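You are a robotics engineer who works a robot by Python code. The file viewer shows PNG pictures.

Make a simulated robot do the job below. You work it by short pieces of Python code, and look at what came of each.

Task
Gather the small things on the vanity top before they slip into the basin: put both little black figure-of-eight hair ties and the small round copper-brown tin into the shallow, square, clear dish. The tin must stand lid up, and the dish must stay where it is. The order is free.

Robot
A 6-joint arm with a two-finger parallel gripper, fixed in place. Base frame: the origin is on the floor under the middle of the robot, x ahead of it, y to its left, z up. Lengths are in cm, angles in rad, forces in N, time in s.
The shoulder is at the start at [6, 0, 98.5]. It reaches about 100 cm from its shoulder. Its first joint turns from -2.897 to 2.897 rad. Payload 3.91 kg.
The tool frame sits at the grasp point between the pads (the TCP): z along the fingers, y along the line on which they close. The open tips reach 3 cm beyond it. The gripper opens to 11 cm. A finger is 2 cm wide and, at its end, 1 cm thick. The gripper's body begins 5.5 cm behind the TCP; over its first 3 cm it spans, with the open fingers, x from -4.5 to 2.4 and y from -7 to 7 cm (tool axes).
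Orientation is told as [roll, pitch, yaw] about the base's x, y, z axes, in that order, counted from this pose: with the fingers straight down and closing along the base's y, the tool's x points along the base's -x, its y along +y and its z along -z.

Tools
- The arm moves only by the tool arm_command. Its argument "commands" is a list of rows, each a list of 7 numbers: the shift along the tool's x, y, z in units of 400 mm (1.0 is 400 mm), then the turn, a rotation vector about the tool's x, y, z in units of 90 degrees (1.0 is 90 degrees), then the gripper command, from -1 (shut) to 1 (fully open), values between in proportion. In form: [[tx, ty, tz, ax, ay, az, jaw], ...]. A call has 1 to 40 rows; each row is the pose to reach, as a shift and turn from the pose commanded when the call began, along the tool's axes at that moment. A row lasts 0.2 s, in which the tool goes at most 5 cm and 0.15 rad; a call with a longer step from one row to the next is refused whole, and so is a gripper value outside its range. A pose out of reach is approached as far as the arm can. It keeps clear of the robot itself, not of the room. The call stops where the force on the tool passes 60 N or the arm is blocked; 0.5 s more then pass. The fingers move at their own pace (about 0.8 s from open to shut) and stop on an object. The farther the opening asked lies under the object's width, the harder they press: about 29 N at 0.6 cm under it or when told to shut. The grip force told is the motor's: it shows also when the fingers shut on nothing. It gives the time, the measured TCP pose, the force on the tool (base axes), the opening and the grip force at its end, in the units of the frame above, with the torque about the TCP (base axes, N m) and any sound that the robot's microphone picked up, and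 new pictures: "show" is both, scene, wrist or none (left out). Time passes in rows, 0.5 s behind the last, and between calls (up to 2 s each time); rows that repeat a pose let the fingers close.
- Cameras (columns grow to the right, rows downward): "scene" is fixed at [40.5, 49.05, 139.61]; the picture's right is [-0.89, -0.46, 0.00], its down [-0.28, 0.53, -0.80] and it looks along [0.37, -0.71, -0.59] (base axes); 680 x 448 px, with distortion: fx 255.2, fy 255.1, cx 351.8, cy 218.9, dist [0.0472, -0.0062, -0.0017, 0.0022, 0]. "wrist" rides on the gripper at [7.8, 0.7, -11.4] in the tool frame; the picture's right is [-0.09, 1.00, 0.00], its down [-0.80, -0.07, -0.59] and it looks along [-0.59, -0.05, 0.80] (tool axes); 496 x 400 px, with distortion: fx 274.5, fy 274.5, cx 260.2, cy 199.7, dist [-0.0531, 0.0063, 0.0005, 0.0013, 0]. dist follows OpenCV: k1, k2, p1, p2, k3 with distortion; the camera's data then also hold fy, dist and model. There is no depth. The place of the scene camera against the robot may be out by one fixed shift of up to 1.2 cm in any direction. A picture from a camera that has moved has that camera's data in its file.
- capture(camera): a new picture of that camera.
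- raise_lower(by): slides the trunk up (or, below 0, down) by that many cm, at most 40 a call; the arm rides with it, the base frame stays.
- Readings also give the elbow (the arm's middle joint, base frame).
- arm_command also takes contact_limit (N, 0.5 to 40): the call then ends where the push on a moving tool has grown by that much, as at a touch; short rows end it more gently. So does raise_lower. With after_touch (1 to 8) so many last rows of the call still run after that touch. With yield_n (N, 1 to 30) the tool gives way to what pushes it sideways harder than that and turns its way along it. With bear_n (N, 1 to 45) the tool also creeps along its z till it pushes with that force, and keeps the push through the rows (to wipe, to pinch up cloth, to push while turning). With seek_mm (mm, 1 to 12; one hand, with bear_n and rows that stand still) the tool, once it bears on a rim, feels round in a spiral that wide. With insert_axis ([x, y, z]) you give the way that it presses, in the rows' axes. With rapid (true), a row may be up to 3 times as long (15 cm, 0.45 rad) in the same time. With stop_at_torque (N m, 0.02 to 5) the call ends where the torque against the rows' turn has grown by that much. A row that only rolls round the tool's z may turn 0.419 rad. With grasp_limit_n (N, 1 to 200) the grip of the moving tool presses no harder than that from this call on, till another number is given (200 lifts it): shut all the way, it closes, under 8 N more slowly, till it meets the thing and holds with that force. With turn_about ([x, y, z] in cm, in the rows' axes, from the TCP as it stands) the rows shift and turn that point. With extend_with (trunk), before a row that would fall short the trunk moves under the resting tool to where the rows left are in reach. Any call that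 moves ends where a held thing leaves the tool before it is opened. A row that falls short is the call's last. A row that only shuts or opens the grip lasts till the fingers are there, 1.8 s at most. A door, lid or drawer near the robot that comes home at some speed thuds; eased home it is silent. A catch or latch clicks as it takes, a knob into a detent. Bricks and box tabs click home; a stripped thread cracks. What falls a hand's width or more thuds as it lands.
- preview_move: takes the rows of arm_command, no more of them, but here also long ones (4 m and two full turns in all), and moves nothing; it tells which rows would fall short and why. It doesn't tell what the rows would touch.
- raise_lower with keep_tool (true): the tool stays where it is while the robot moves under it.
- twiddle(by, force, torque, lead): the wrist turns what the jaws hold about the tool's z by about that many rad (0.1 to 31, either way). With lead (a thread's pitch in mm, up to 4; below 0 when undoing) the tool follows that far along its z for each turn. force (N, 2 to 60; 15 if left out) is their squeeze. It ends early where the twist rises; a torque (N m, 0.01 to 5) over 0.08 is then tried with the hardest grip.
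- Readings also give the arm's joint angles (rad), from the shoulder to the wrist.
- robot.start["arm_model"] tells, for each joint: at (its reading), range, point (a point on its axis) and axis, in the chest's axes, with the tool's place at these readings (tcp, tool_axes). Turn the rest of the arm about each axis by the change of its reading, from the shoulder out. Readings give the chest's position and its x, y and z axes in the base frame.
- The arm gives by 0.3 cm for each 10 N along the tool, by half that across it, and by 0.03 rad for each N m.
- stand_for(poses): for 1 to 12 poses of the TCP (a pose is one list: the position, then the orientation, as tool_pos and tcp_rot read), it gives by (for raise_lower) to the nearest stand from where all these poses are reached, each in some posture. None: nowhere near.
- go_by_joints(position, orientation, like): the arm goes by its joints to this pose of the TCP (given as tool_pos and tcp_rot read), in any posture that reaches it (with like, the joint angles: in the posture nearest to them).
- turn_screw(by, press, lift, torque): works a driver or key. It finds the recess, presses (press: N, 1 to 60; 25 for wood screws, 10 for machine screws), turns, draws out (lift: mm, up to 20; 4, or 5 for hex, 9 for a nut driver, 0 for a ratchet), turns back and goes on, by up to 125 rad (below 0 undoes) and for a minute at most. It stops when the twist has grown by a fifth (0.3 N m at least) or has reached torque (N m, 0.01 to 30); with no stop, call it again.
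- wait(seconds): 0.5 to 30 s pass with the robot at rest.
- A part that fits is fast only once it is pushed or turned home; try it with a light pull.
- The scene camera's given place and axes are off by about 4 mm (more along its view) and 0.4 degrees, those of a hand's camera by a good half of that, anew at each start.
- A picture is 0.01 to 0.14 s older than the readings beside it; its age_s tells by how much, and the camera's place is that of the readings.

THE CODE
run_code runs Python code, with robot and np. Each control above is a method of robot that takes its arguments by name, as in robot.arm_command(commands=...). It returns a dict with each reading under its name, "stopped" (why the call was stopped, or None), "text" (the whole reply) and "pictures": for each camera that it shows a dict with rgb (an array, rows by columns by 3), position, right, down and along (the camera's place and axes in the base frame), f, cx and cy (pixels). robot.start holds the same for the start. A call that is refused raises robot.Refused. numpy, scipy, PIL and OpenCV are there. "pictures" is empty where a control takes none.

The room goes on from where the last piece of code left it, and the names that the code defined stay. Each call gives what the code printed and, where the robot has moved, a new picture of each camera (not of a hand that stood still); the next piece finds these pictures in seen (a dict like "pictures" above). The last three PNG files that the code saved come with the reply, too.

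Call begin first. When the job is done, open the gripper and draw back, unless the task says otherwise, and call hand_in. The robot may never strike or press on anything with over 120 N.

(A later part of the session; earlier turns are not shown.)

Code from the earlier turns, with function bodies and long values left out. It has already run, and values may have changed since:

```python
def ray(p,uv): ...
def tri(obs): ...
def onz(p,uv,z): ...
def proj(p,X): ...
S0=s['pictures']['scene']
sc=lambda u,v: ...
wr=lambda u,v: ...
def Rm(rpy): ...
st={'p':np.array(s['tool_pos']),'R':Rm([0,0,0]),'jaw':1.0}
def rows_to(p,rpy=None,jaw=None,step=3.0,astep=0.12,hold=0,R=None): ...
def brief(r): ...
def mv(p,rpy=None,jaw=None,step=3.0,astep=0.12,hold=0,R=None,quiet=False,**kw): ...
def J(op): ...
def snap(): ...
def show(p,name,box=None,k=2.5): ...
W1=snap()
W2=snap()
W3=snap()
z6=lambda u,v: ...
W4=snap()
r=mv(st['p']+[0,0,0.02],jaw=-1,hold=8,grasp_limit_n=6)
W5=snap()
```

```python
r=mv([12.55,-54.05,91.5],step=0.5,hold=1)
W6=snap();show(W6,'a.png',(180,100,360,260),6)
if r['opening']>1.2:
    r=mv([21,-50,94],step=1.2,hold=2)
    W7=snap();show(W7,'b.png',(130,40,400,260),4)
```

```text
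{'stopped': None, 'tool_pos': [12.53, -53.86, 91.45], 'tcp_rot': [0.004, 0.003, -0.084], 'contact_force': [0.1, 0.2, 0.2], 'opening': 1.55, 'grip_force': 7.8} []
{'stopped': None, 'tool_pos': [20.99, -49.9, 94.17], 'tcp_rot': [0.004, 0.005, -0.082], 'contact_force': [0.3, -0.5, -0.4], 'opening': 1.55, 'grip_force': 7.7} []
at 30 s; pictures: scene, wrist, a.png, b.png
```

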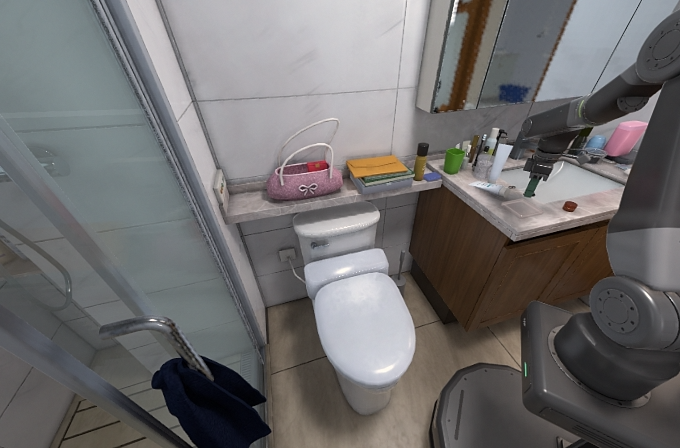

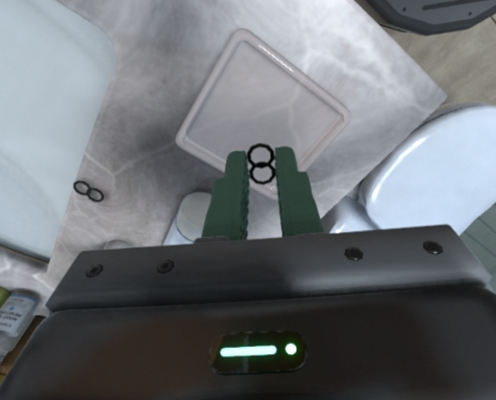

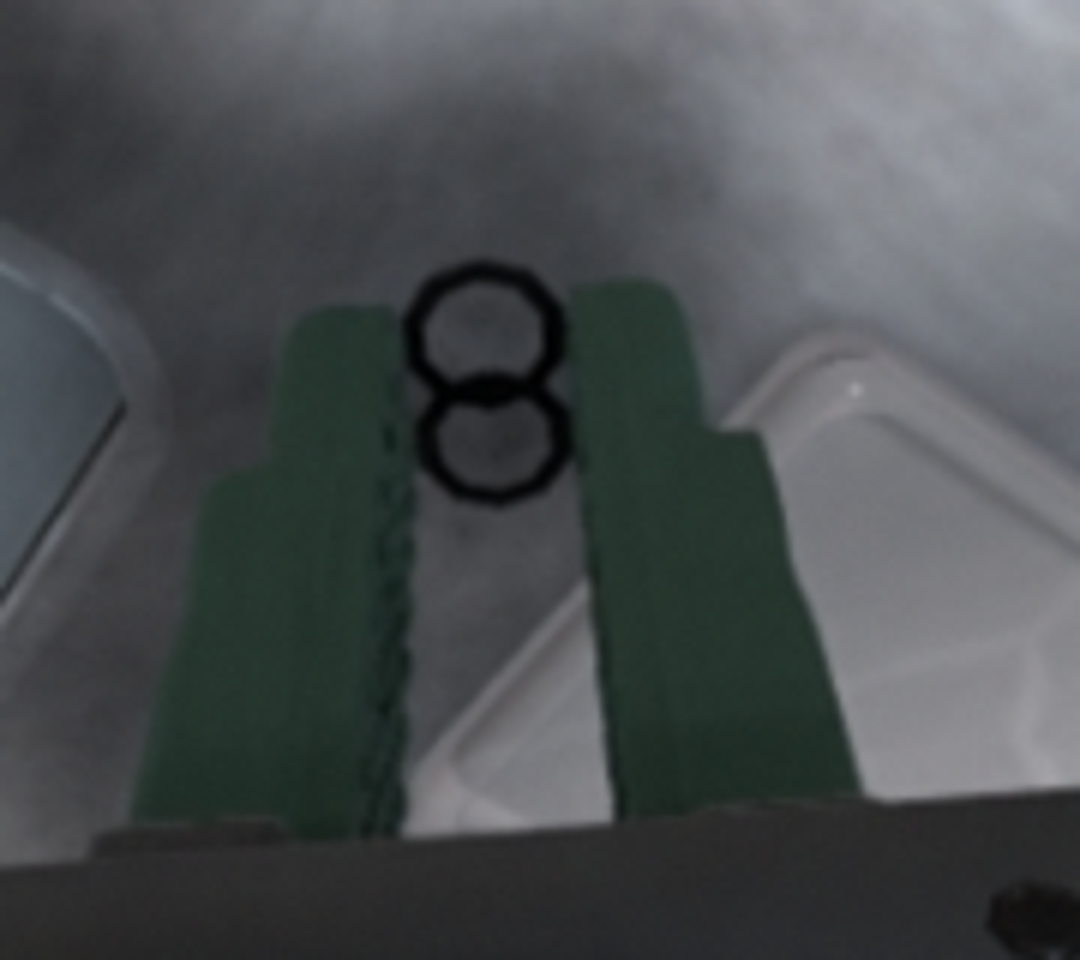

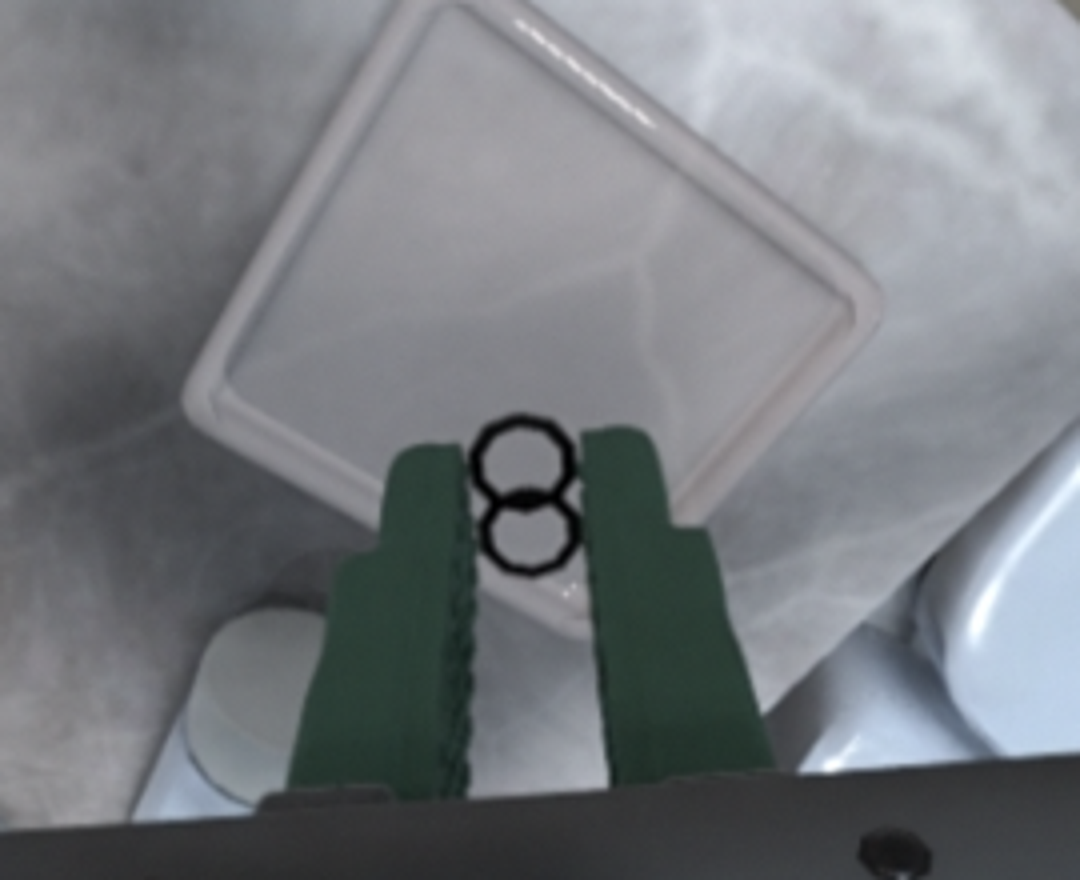

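```python
z4=lambda u,v:(130+u/4-.5,40+v/4-.5)
C=[onz(W7,uv,85.8) for uv in [(241,28.5),z4(886,305),z4(580,640),z4(181,402)]]
print(np.round(C,2),np.mean(C,0))
print('inner',[onz(W7,z4(*uv),85.3).round(2) for uv in [(455,8),(848,308),(228,385)]])
print('dishR',tri([(W7,z4(886,305)),(W1,wr(824,507))]),'dishL',tri([(W7,z4(181,402)),(W1,wr(602,515)),(W2,wr(667,562))]))
print('tieB',[onz(W7,uv,85.2).round(2) for uv in [(81.5,187),(95.5,194.5)]])
print('basin edge',[onz(W7,uv,85.0).round(2) for uv in [(100,120),(75,190),(52,255)]])
print('upright tube base',tri([(S0,sc(365,455)),(W7,(119,250))]), onz(S0,sc(365,462),85))
show(W7,'a.png',(0,120,240,320),5)
```

```text
[[ 14.34 -50.02  85.8 ]
 [ 21.17 -43.18  85.8 ]
 [ 27.77 -49.81  85.8 ]
 [ 20.77 -56.64  85.8 ]] [ 21.01329382 -49.91291155  85.8       ]
inner [array([ 15.13, -50.06,  85.3 ]), array([ 21.31, -43.76,  85.3 ]), array([ 20.78, -55.79,  85.3 ])]
dishR (array([ 21.12, -43.26,  85.89]), [0.05, 0.05]) dishL (array([ 20.48, -56.28,  86.19]), [0.21, 0.17, 0.05])
tieB [array([ 23.78, -66.93,  85.2 ]), array([ 24.79, -66.06,  85.2 ])]
basin edge [array([ 18.39, -62.2 ,  85.  ]), array([ 24.08, -67.91,  85.  ]), array([ 31.71, -75.72,  85.  ])]
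upright tube base (array([ 32.63, -67.91,  85.5 ]), [0.75, 0.75]) [ 32.72036201 -69.1865434   85.        ]
at 30 s; pictures: a.png
```

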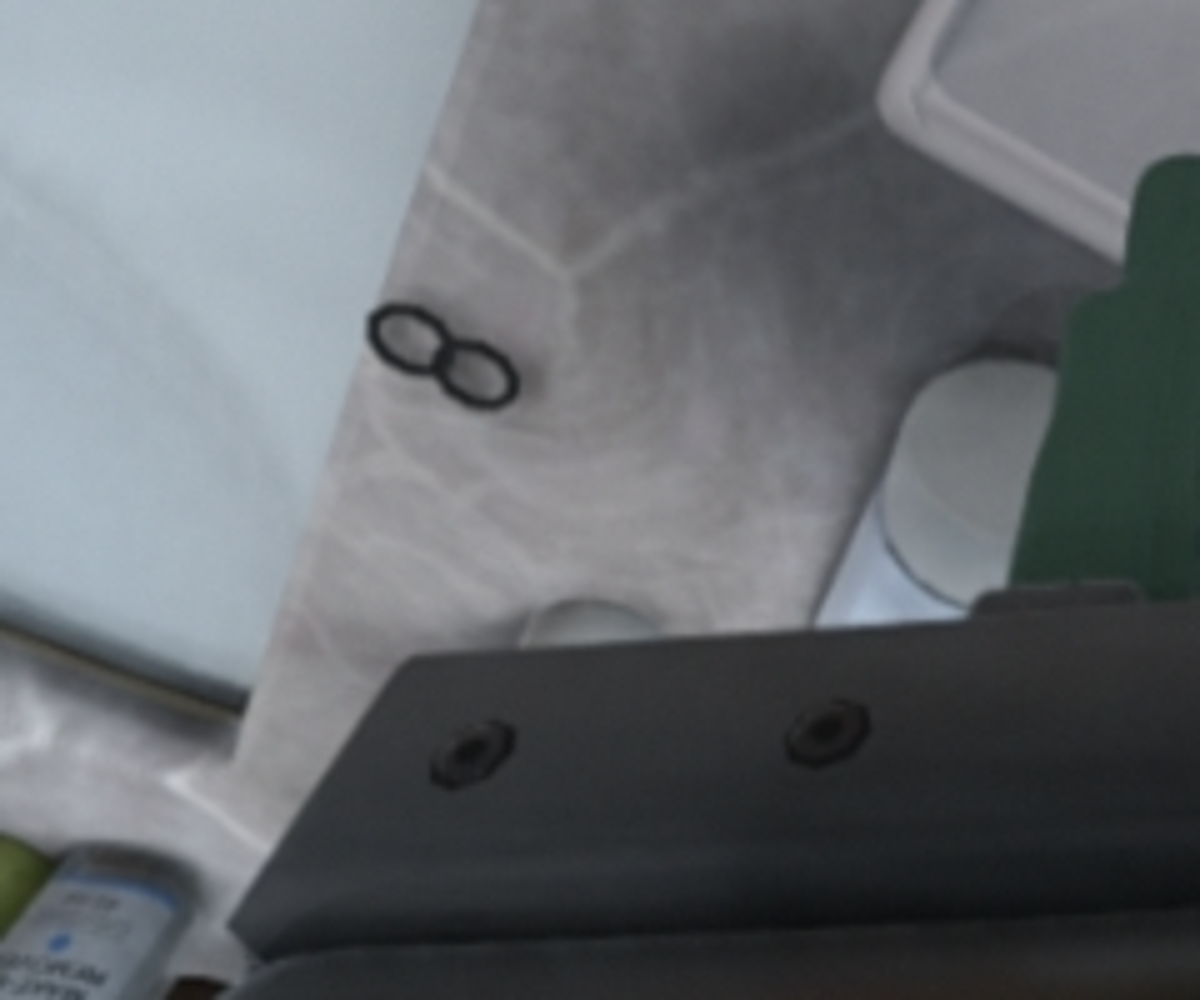

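```python
Cd=np.array([21.0,-49.95]);U=np.array([1,1])/2**.5;V=np.array([1,-1])/2**.5
pa=Cd+1.65*U+1.45*V
r=mv([*pa,92],rpy=[0,0,np.pi/4],astep=0.08,hold=1)
r=mv([*pa,89.4],step=0.6,hold=1)
W8=snap();show(W8,'a.png',(130,40,400,260),4)
show(robot.capture(camera='scene')['pictures']['scene'],'b.png',(460,100,620,230),7)
```

```text
{'stopped': None, 'tool_pos': [23.09, -49.99, 91.83], 'tcp_rot': [0.0, 0.004, 0.783], 'contact_force': [0.3, -0.2, -0.5], 'opening': 1.55, 'grip_force': 7.9} []
{'stopped': None, 'tool_pos': [23.2, -49.9, 89.33], 'tcp_rot': [0.0, 0.004, 0.783], 'contact_force': [0.2, -0.4, -0.8], 'opening': 1.55, 'grip_force': 7.2} []
at 34 s; pictures: scene, wrist, a.png, b.png
```

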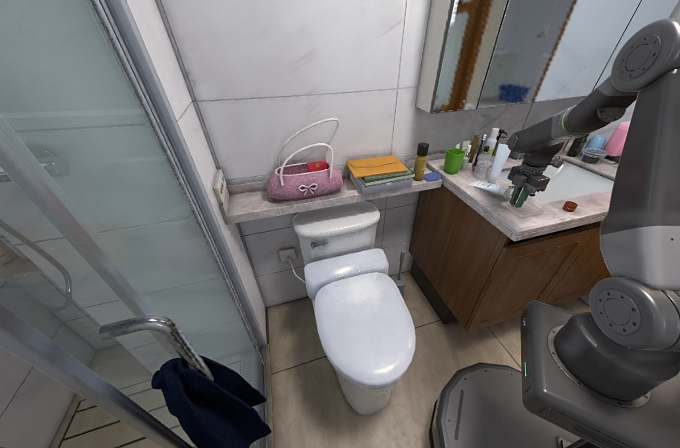

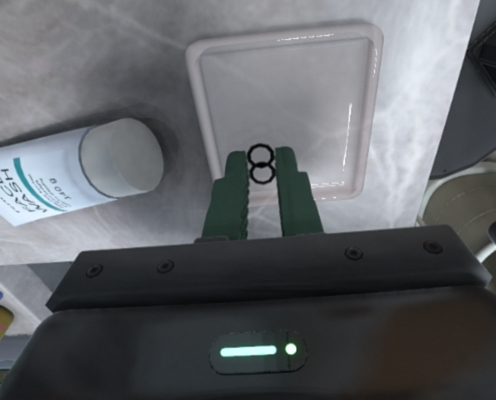

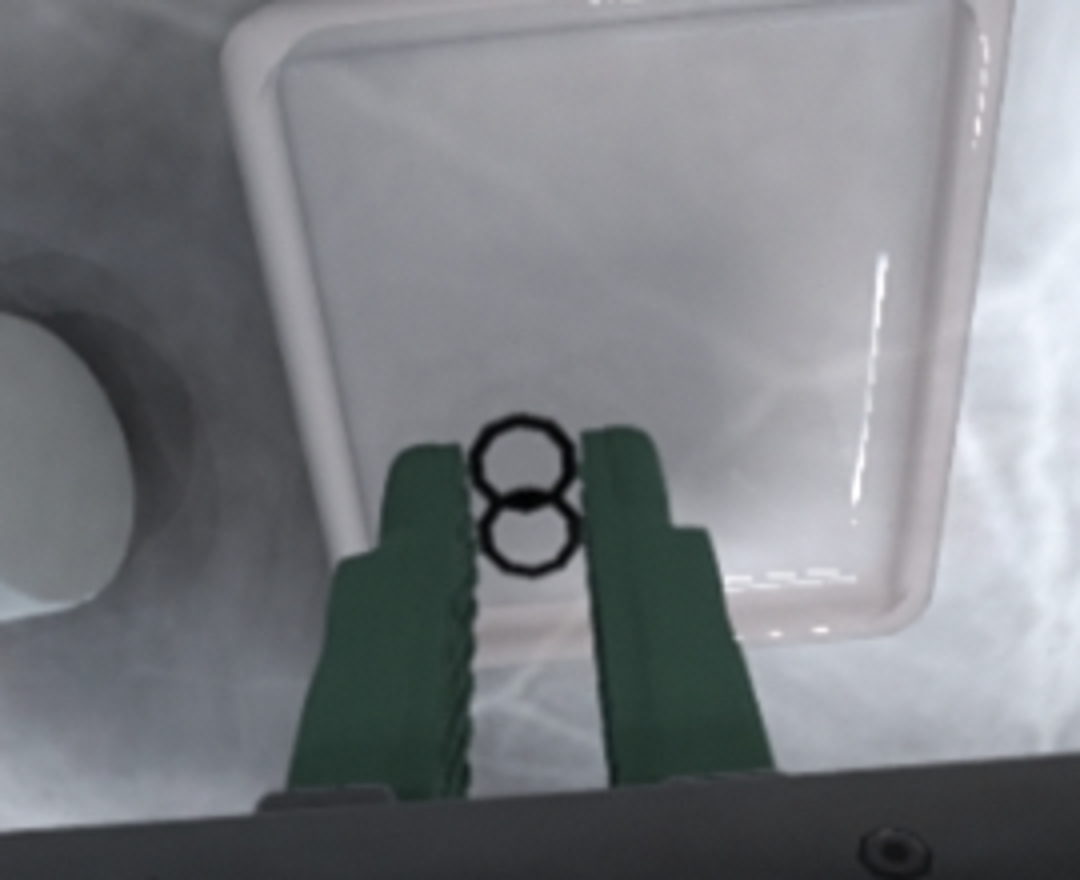

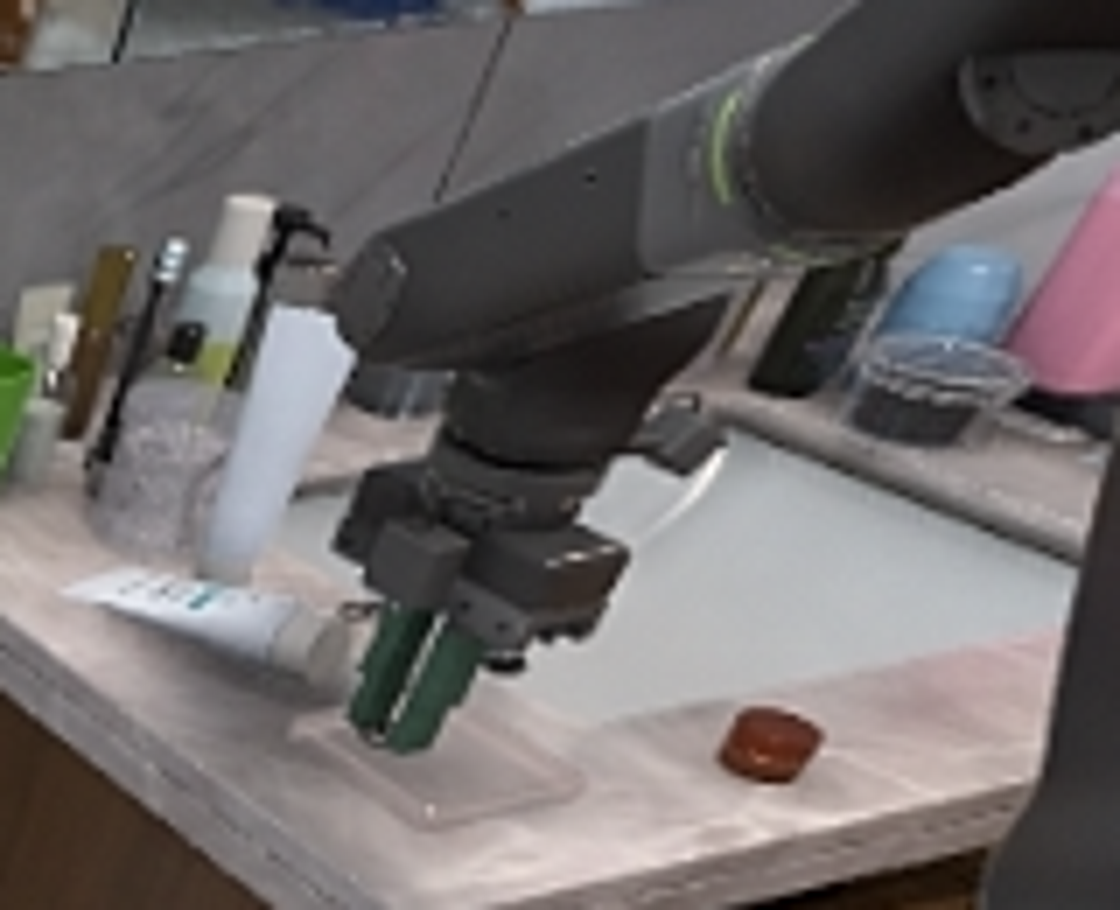

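```python
r=mv([*pa,87.7],step=0.08,contact_limit=2.5)
zt=r['tool_pos'][2]
if r['stopped'] and zt<88.6:
    r=mv(st['p']+[0,0,0.08],hold=1)
    r=mv(st['p'],jaw=J(2.3),hold=6)
    W9=snap();show(W9,'a.png',(130,40,400,260),4)
```

```text
{'stopped': "stopped in row 13: the force on the tool changed by as much as was asked; the commanded pose now lies on the row's line, as far along as the tool got", 'tool_pos': [23.14, -49.64, 88.52], 'tcp_rot': [0.0, 0.004, 0.783], 'contact_force': [-0.3, -0.5, -0.7], 'opening': 1.55, 'grip_force': 7.8} []
{'stopped': None, 'tool_pos': [23.14, -49.8, 88.76], 'tcp_rot': [0.0, 0.004, 0.783], 'contact_force': [-0.1, -0.7, 0.0], 'opening': 1.55, 'grip_force': 7.5} []
{'stopped': None, 'tool_pos': [23.1, -49.79, 88.74], 'tcp_rot': [0.0, 0.004, 0.783], 'contact_force': [0.2, 0.4, -0.4], 'opening': 2.37, 'grip_force': 0.1} []
at 39 s; pictures: scene, wrist, a.png
```

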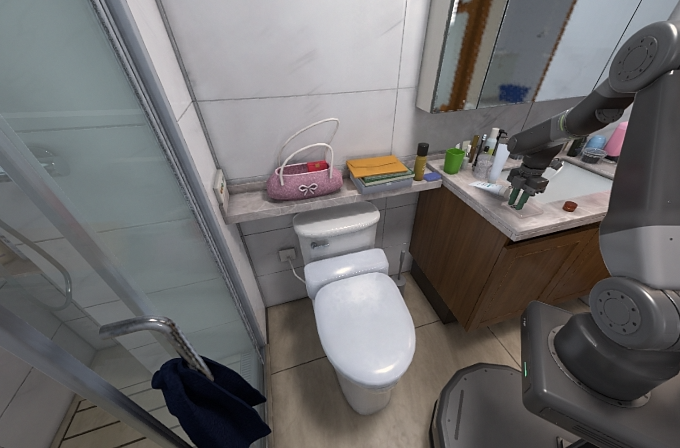

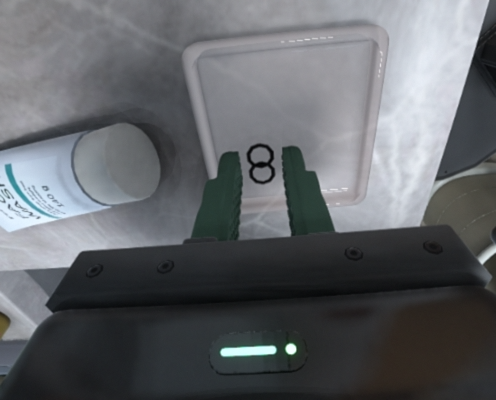

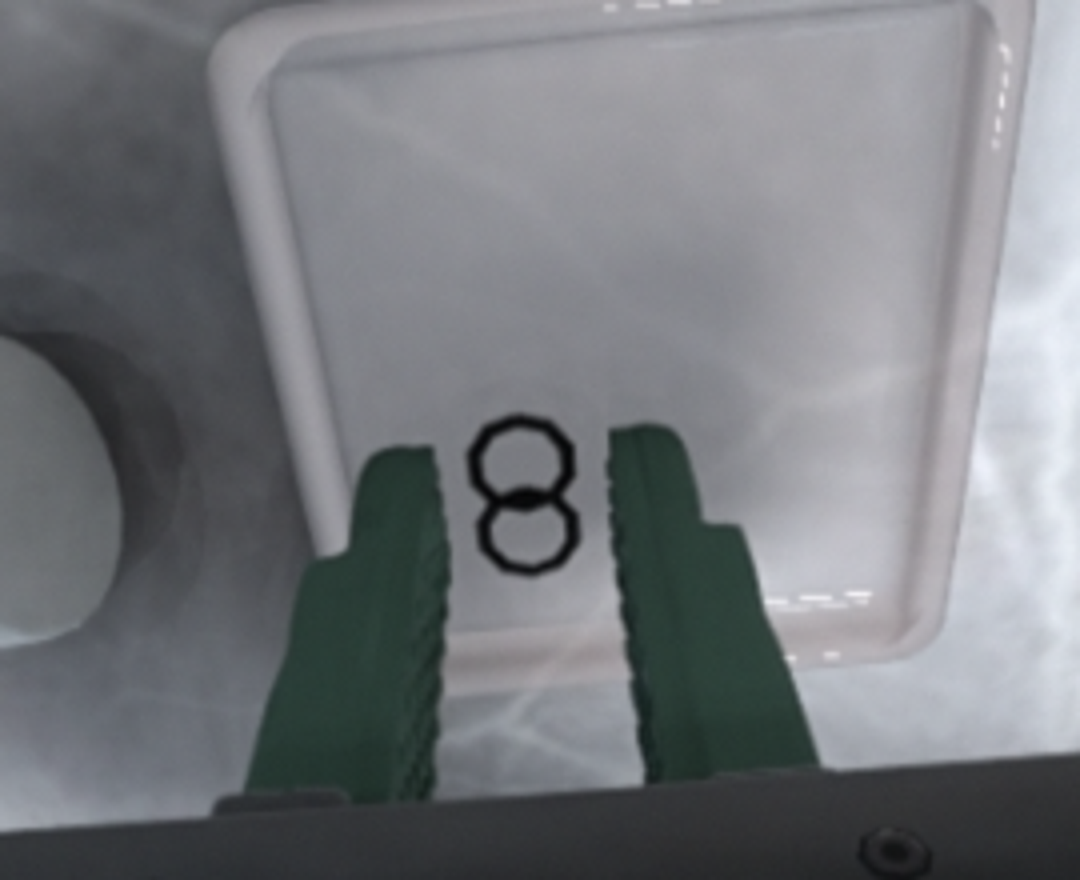

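```python
r=mv(st['p']+[0,0,1.0],step=0.25,hold=1)
W10=snap();show(W10,'a.png',(130,40,400,260),4)
```

```text
{'stopped': None, 'tool_pos': [23.17, -49.61, 89.67], 'tcp_rot': [0.0, 0.004, 0.783], 'contact_force': [0.5, 1.3, -0.1], 'opening': 2.37, 'grip_force': 0.0} []
at 40 s; pictures: scene, wrist, a.png
```

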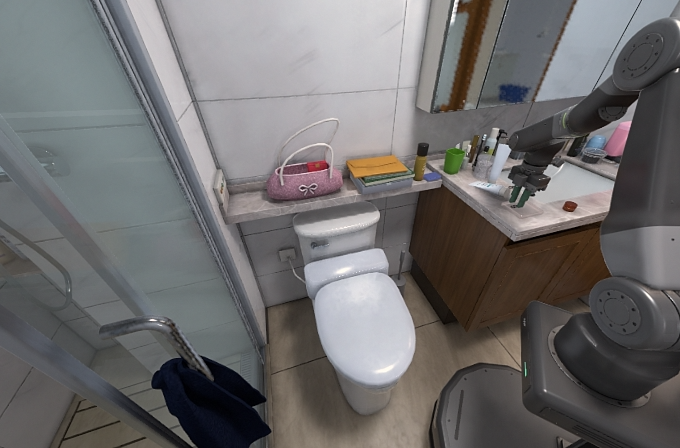

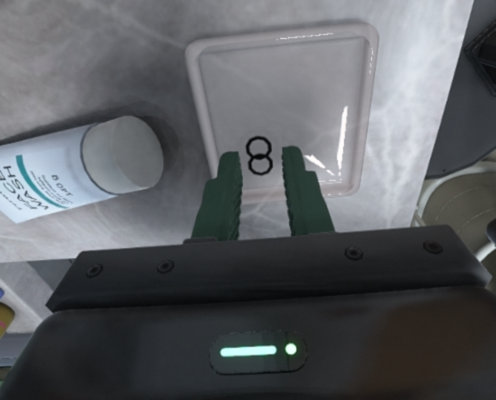

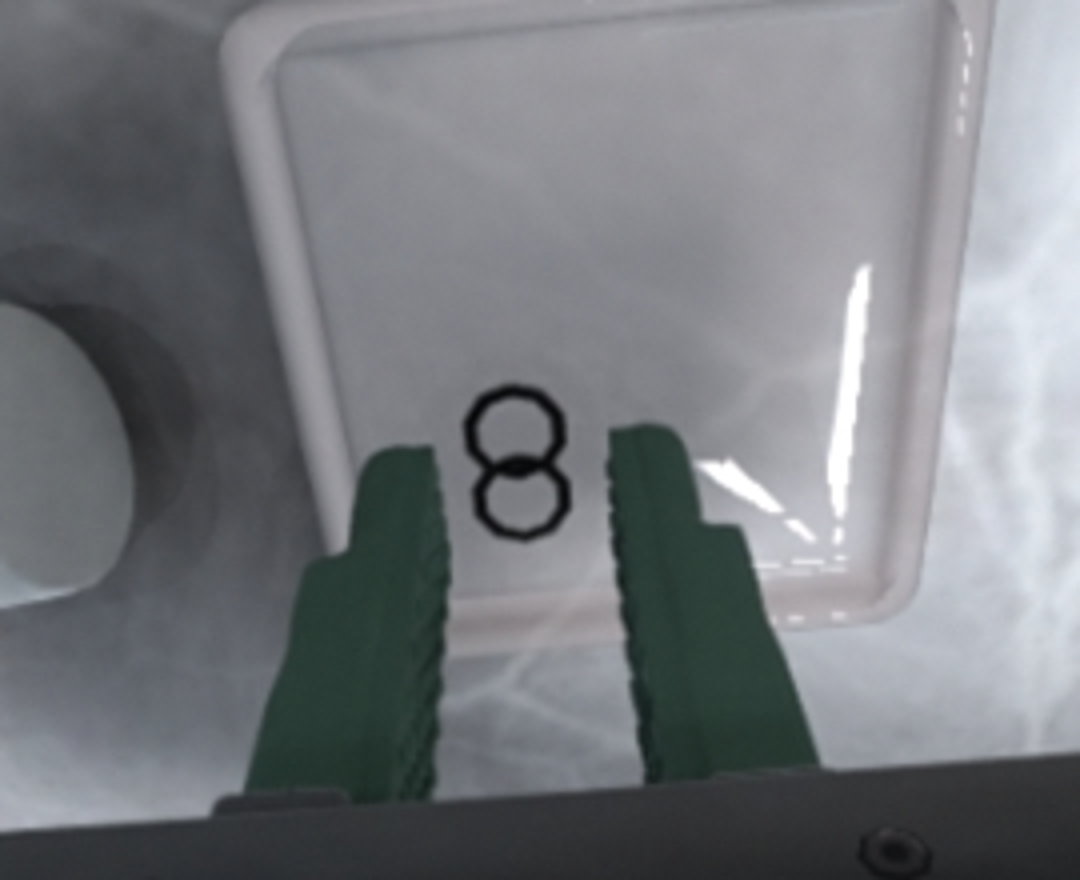

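```python
r=mv([*pa,96],step=1.5)
bc=onz(S0,sc(30,362),85);print('back corner',bc, 'x-y',bc[0]-bc[1])
def onplane(p,uv,n,c):
    o,d=ray(p,uv);n=np.array(n,float);return o+d*(c-o@n)/(d@n)
w=onplane(S0,(416,107),[1,-1,0],bc[0]-bc[1]);print('cab at wall',w)
f=onz(S0,(431,112.5),w[2]);print('cab front',f,f[0]-f[1], onz(S0,(577,100),w[2]))
print('tube top',[onplane(S0,sc(*uv),[1,-1,0],101.5).round(1) for uv in [(395,268),(465,280),(365,460)]])
r=mv([22,-58,104],rpy=[0,0,-0.5],hold=2)
W11=snap();show(W11,'a.png')
```

```text
{'stopped': None, 'tool_pos': [23.16, -49.9, 95.99], 'tcp_rot': [0.0, 0.004, 0.783], 'contact_force': [0.6, -0.5, -0.7], 'opening': 2.37, 'grip_force': 0.0} []
back corner [ 64.09959646 -77.30272951  85.        ] x-y 141.40232596478745
cab at wall [ 71.22080992 -70.18151604 111.78510075]
cab front [ 63.17027174 -63.94046882 111.78510075] 127.1107405556751 [  10.60783932 -108.94436347  111.78510075]
tube top [array([ 35.8, -65.7, 102.9]), array([ 30.6, -70.9, 101. ]), array([ 32.8, -68.7,  85.4])]
{'stopped': None, 'tool_pos': [22.17, -58.2, 104.1], 'tcp_rot': [0.004, -0.002, -0.499], 'contact_force': [-0.5, -0.3, -0.6], 'opening': 2.37, 'grip_force': 0.0} []
at 44 s; pictures: scene, wrist, a.png
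```

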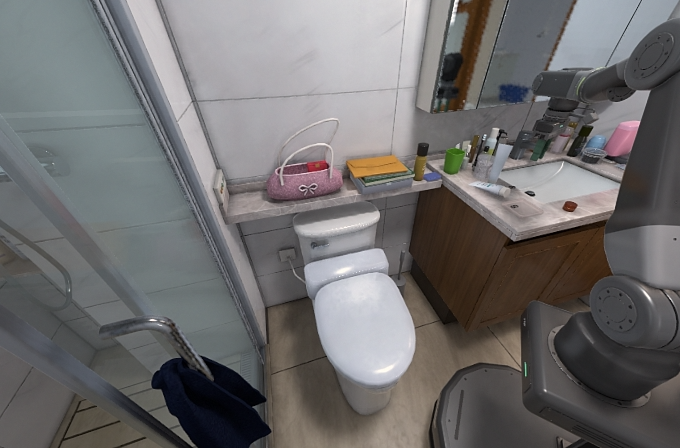

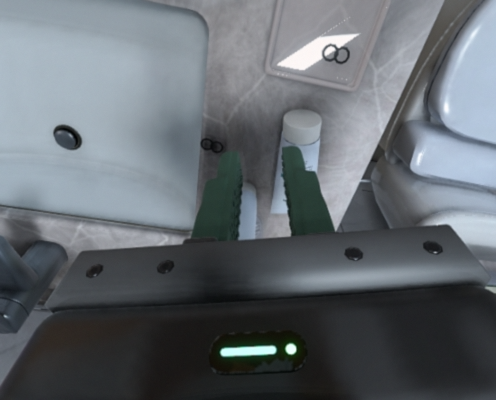

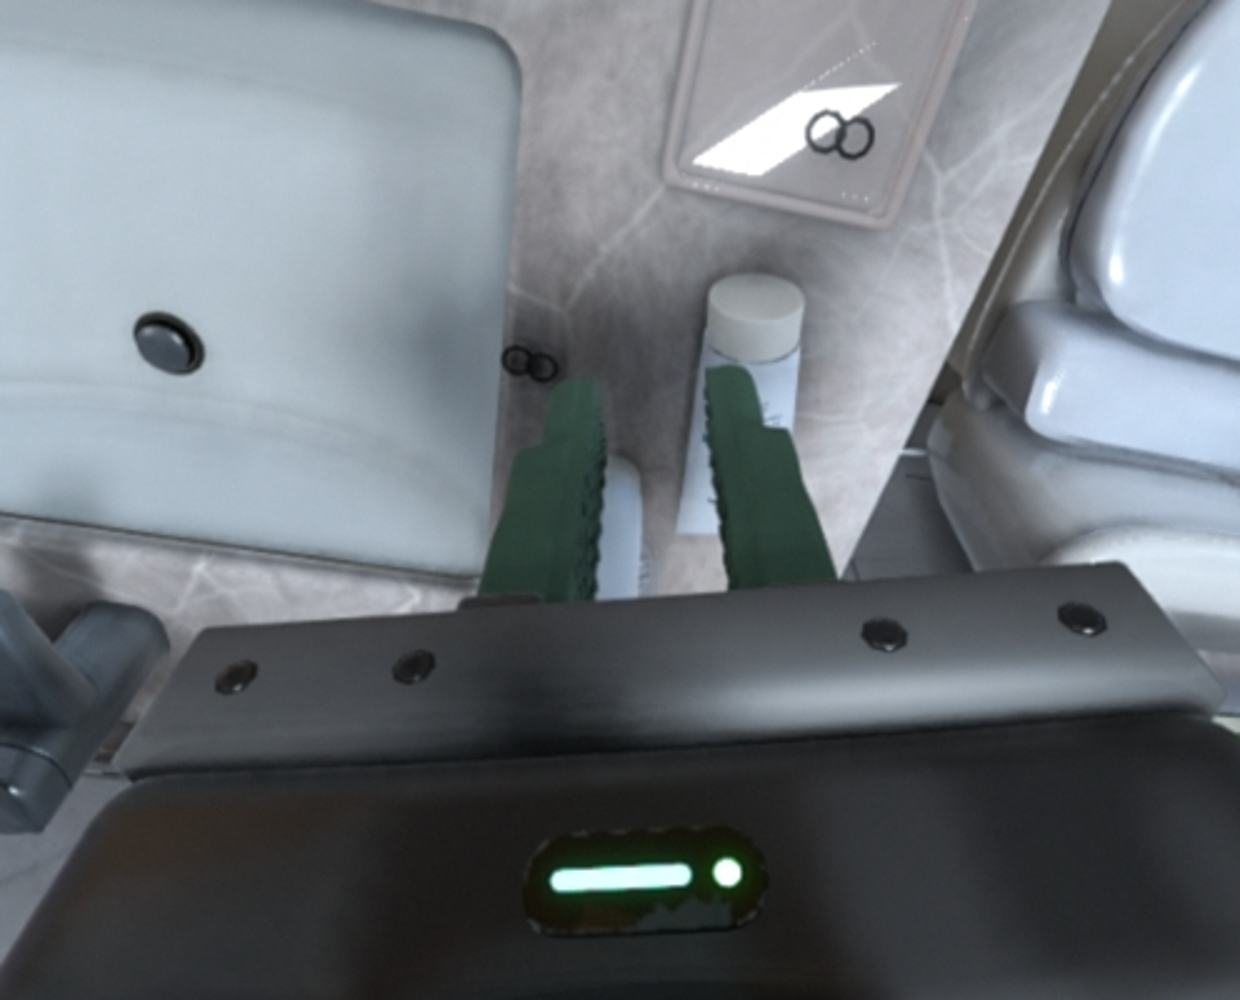

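```python
r=mv([22,-58,111],rpy=[0,0,-0.785],jaw=1)
r=mv([30,-66,111],hold=2)
W12=snap();show(W12,'a.png')
```

```text
{'stopped': None, 'tool_pos': [22.12, -58.2, 111.19], 'tcp_rot': [0.002, -0.002, -0.778], 'contact_force': [-0.3, 0.3, -0.1], 'opening': 10.96, 'grip_force': 0.0} []
{'stopped': None, 'tool_pos': [30.05, -66.12, 111.24], 'tcp_rot': [0.0, -0.002, -0.777], 'contact_force': [0.2, 0.2, -0.2], 'opening': 10.96, 'grip_force': 0.1} []
at 47 s; pictures: scene, wrist, a.png
```

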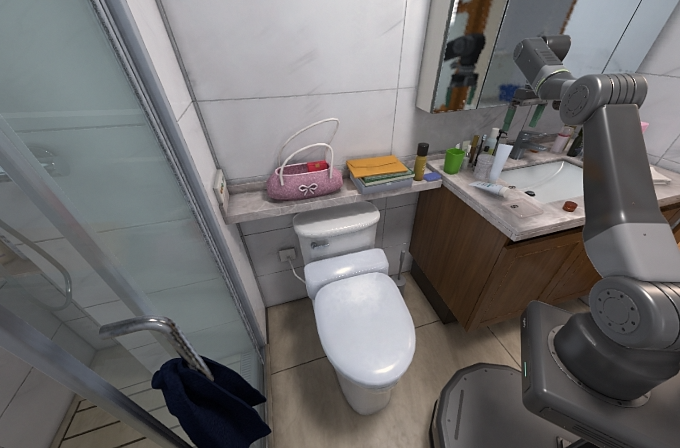

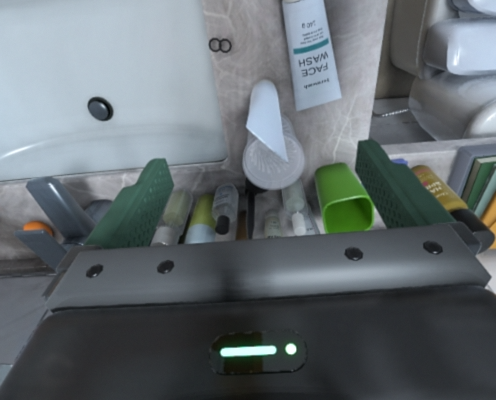

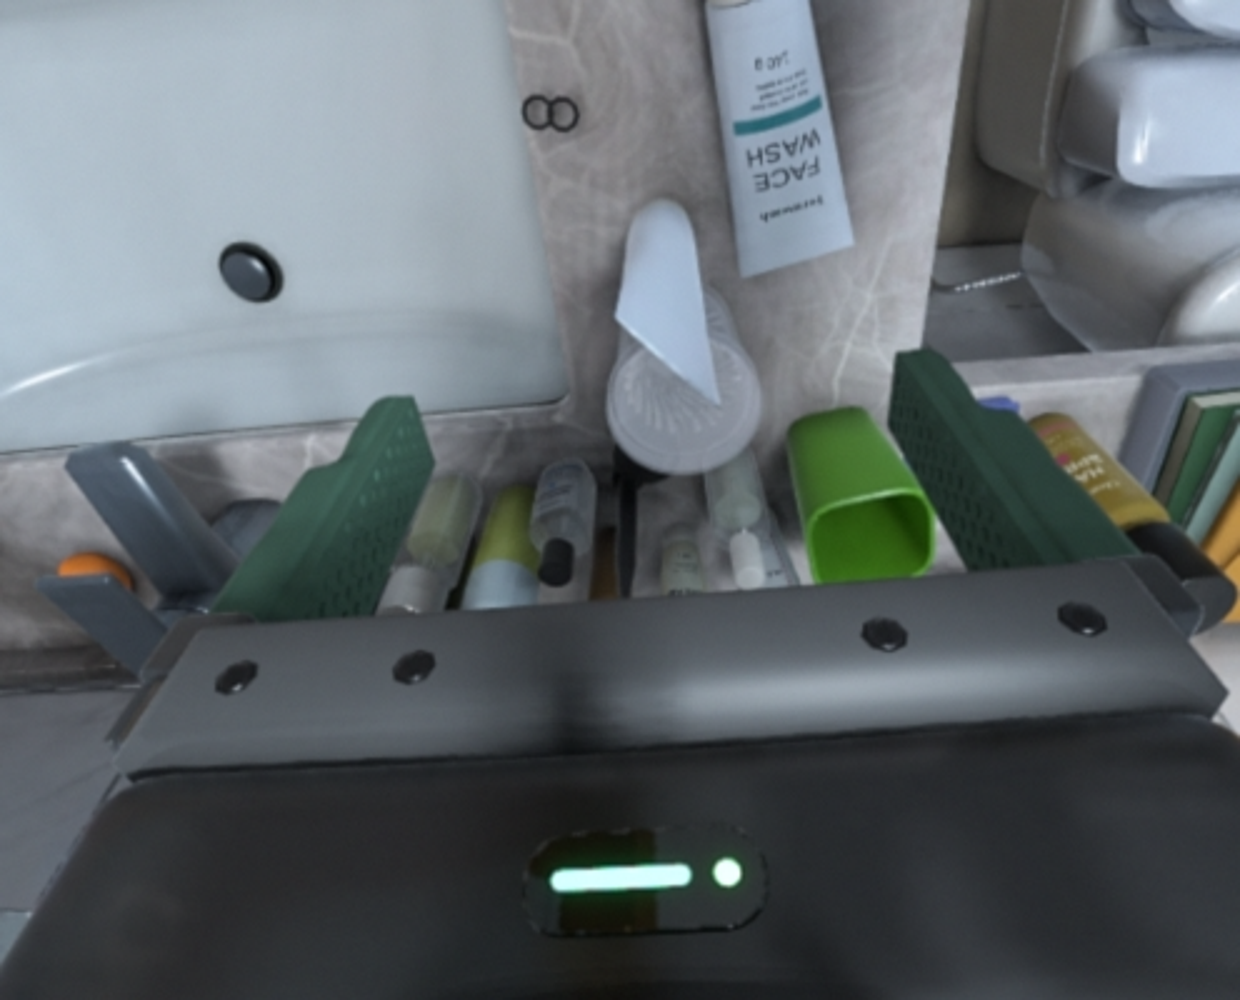

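```python
from scipy.optimize import least_squares
known=[((12.7,-54.1,85.15),sc(637,597)),((24.3,-66.5,85.15),sc(460,486)),((12.5,-92.05,72.4),sc(550,516)),((21.15,-43.3,85.9),sc(505,632)),((6.5,-57.3,87.2),sc(753,572))]
def shifted(d):
    q=dict(S0);q['position']=S0['position']+d;return q
res=least_squares(lambda d:np.r_[np.concatenate([proj(shifted(d),X)[0]-uv for X,uv in known]),d*0.5],np.zeros(3))
print(res.x,res.fun.round(1));S1=shifted(res.x)
print(tri([(S1,sc(465,280)),(W12,wr(616,317))]),tri([(S1,sc(395,268)),(W12,wr(720,404))]))
print('base front',onz(W12,wr(662,198),85))
print('tieB',tri([(W12,wr(538,112)),(W7,(81.5-.3,187.5)),(W11,wr(517,360))]),tri([(W12,wr(563,114)),(W7,(95.2,194.4)),(W11,wr(542,367))]))
print([onz(W12,wr(*uv),85.15).round(2) for uv in [(538,112),(563,114)]])
print('edge',[onz(W12,wr(*uv),85).round(2) for uv in [(507,20),(520,115),(562,360)]])
print('faucet tip',tri([(S1,sc(635,293)),(W12,wr(100,455))]))
```

```text
[-1.33422933  0.38565825 -0.2627924 ] [-0.1 -0.1 -0.2  0.2  0.8 -0.6 -0.   0.3 -0.2  0.1 -0.7  0.2 -0.1]
(array([ 29.48, -67.02, 101.85]), [0.06, 0.06]) (array([ 34.26, -67.16, 101.93]), [0.19, 0.19])
base front [ 30.8139282  -66.01185363  85.        ]
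tieB (array([ 23.62, -66.77,  85.53]), [0.06, 0.08, 0.06]) (array([ 24.62, -66.08,  85.34]), [0.09, 0.13, 0.07])
[array([ 23.55, -66.85,  85.15]), array([ 24.54, -66.14,  85.15])]
edge [array([ 20.22, -64.67,  85.  ]), array([ 22.94, -67.55,  85.  ]), array([ 32.28, -76.78,  85.  ])]
faucet tip (array([ 15.03, -91.6 ,  94.67]), [0.46, 0.46])
at 47 s; pictures: none, as the robot has not moved
```

```python
yawB=0.64;pit=-0.14
F=np.array([np.cos(yawB),np.sin(yawB),0]);L=np.array([-np.sin(yawB),np.cos(yawB),0])
RB=Rm([0,pit,yawB])
tieB=np.array([24.1,-66.45,85.0])
tcpB=tieB+[0,0,0.125]-2.9*RB[:,2]
print(tcpB)
r=mv([19,-63,111],jaw=J(3.0))
r=mv([*(tcpB-5*F+2*L)[:2],109],R=RB)
r=mv(tcpB-4*F+1.5*L+[0,0,3.5],step=2,hold=1)
W13=snap();show(W13,'a.png')
show(robot.capture(camera='scene')['pictures']['scene'],'b.png',(460,100,620,230),7)
```

```text
[ 23.77541187 -66.69167008  87.99662639]
{'stopped': None, 'tool_pos': [18.75, -63.02, 111.06], 'tcp_rot': [0.002, -0.003, -0.782], 'contact_force': [-0.8, -0.2, 0.9], 'opening': 9.37, 'grip_force': 0.0} []
{'stopped': None, 'tool_pos': [18.56, -68.15, 109.08], 'tcp_rot': [-0.004, -0.141, 0.648], 'contact_force': [-0.3, -0.4, 0.0], 'opening': 4.88, 'grip_force': 0.1} []
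{'stopped': None, 'tool_pos': [19.67, -67.91, 91.56], 'tcp_rot': [0.002, -0.147, 0.642], 'contact_force': [-0.3, -0.1, -0.4], 'opening': 3.06, 'grip_force': 0.0} []
at 54 s; pictures: scene, wrist, a.png, b.png
```

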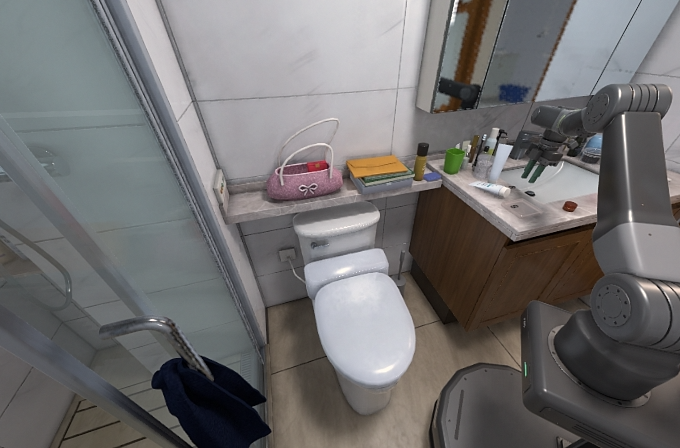

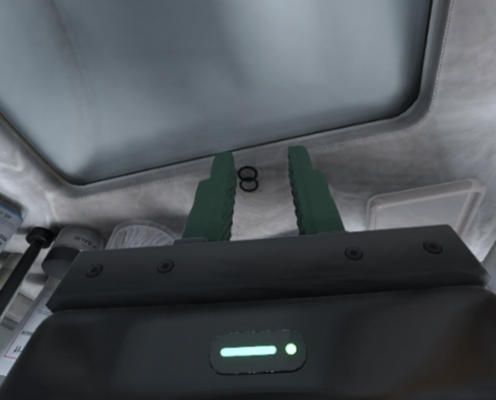

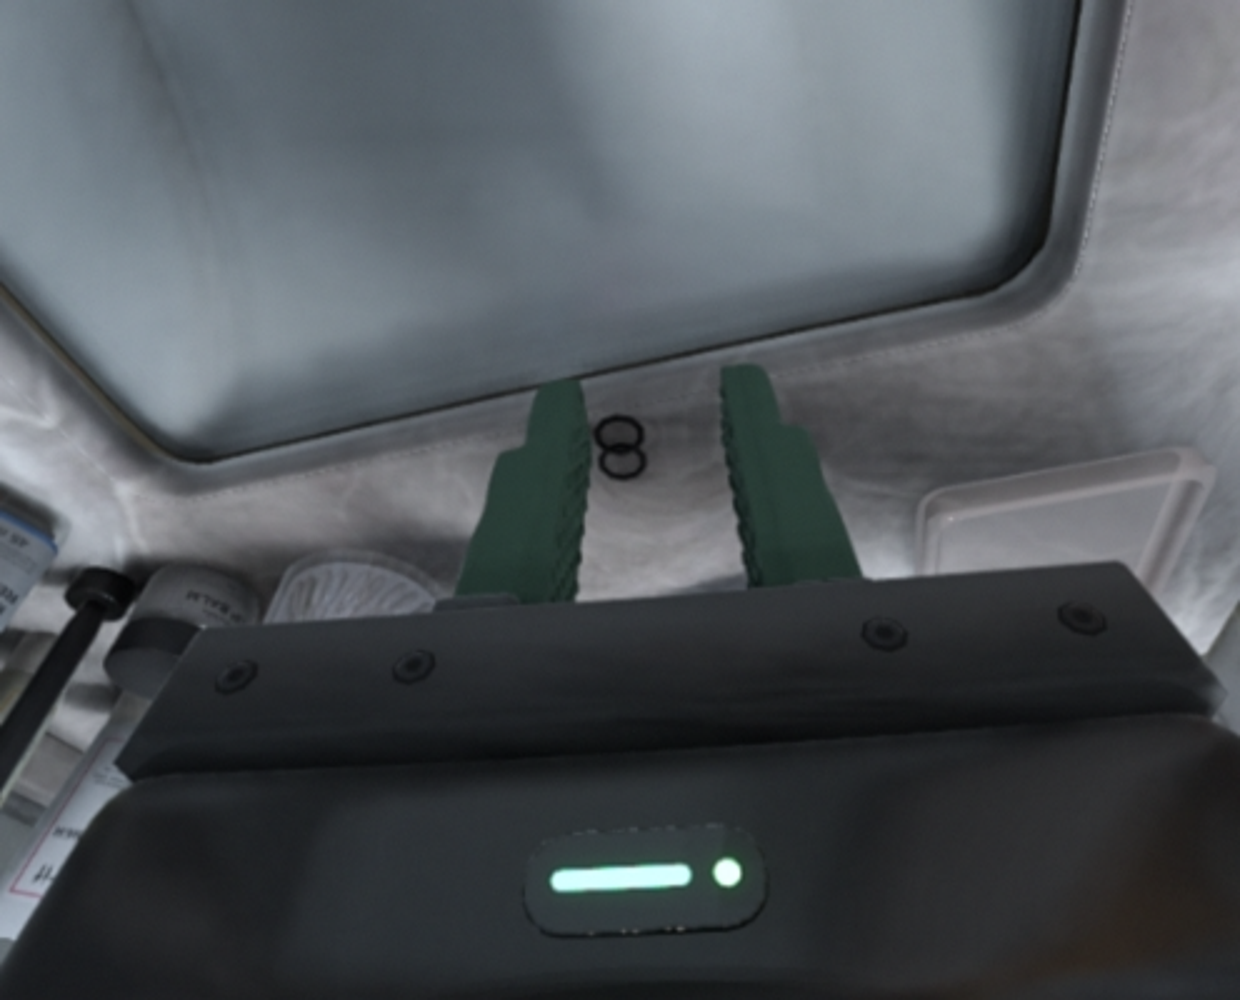

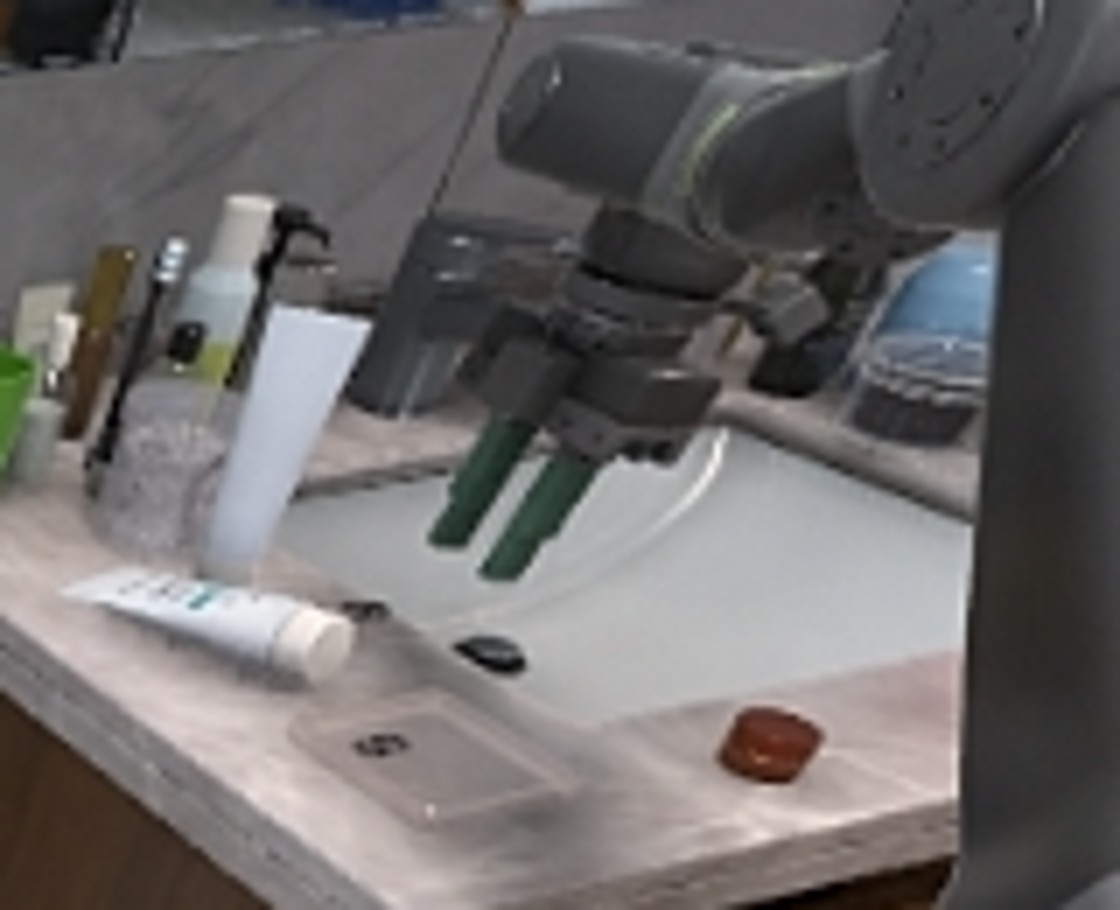

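```python
print([onz(W13,wr(*uv),85.15).round(2) for uv in [(619,433),(623,461)]])
r=mv(tcpB+[0,0,1.3],step=0.4,hold=1,contact_limit=4)
W14=snap();show(W14,'a.png',(180,100,360,260),6)
show(robot.capture(camera='scene')['pictures']['scene'],'b.png',(460,100,620,230),7)
```

```text
[array([ 23.72, -66.73,  85.15]), array([ 24.66, -66.04,  85.15])]
{'stopped': None, 'tool_pos': [23.8, -66.76, 89.35], 'tcp_rot': [0.002, -0.147, 0.642], 'contact_force': [0.3, 0.2, 0.2], 'opening': 3.06, 'grip_force': 0.1} []
at 57 s; pictures: scene, wrist, a.png, b.png
```

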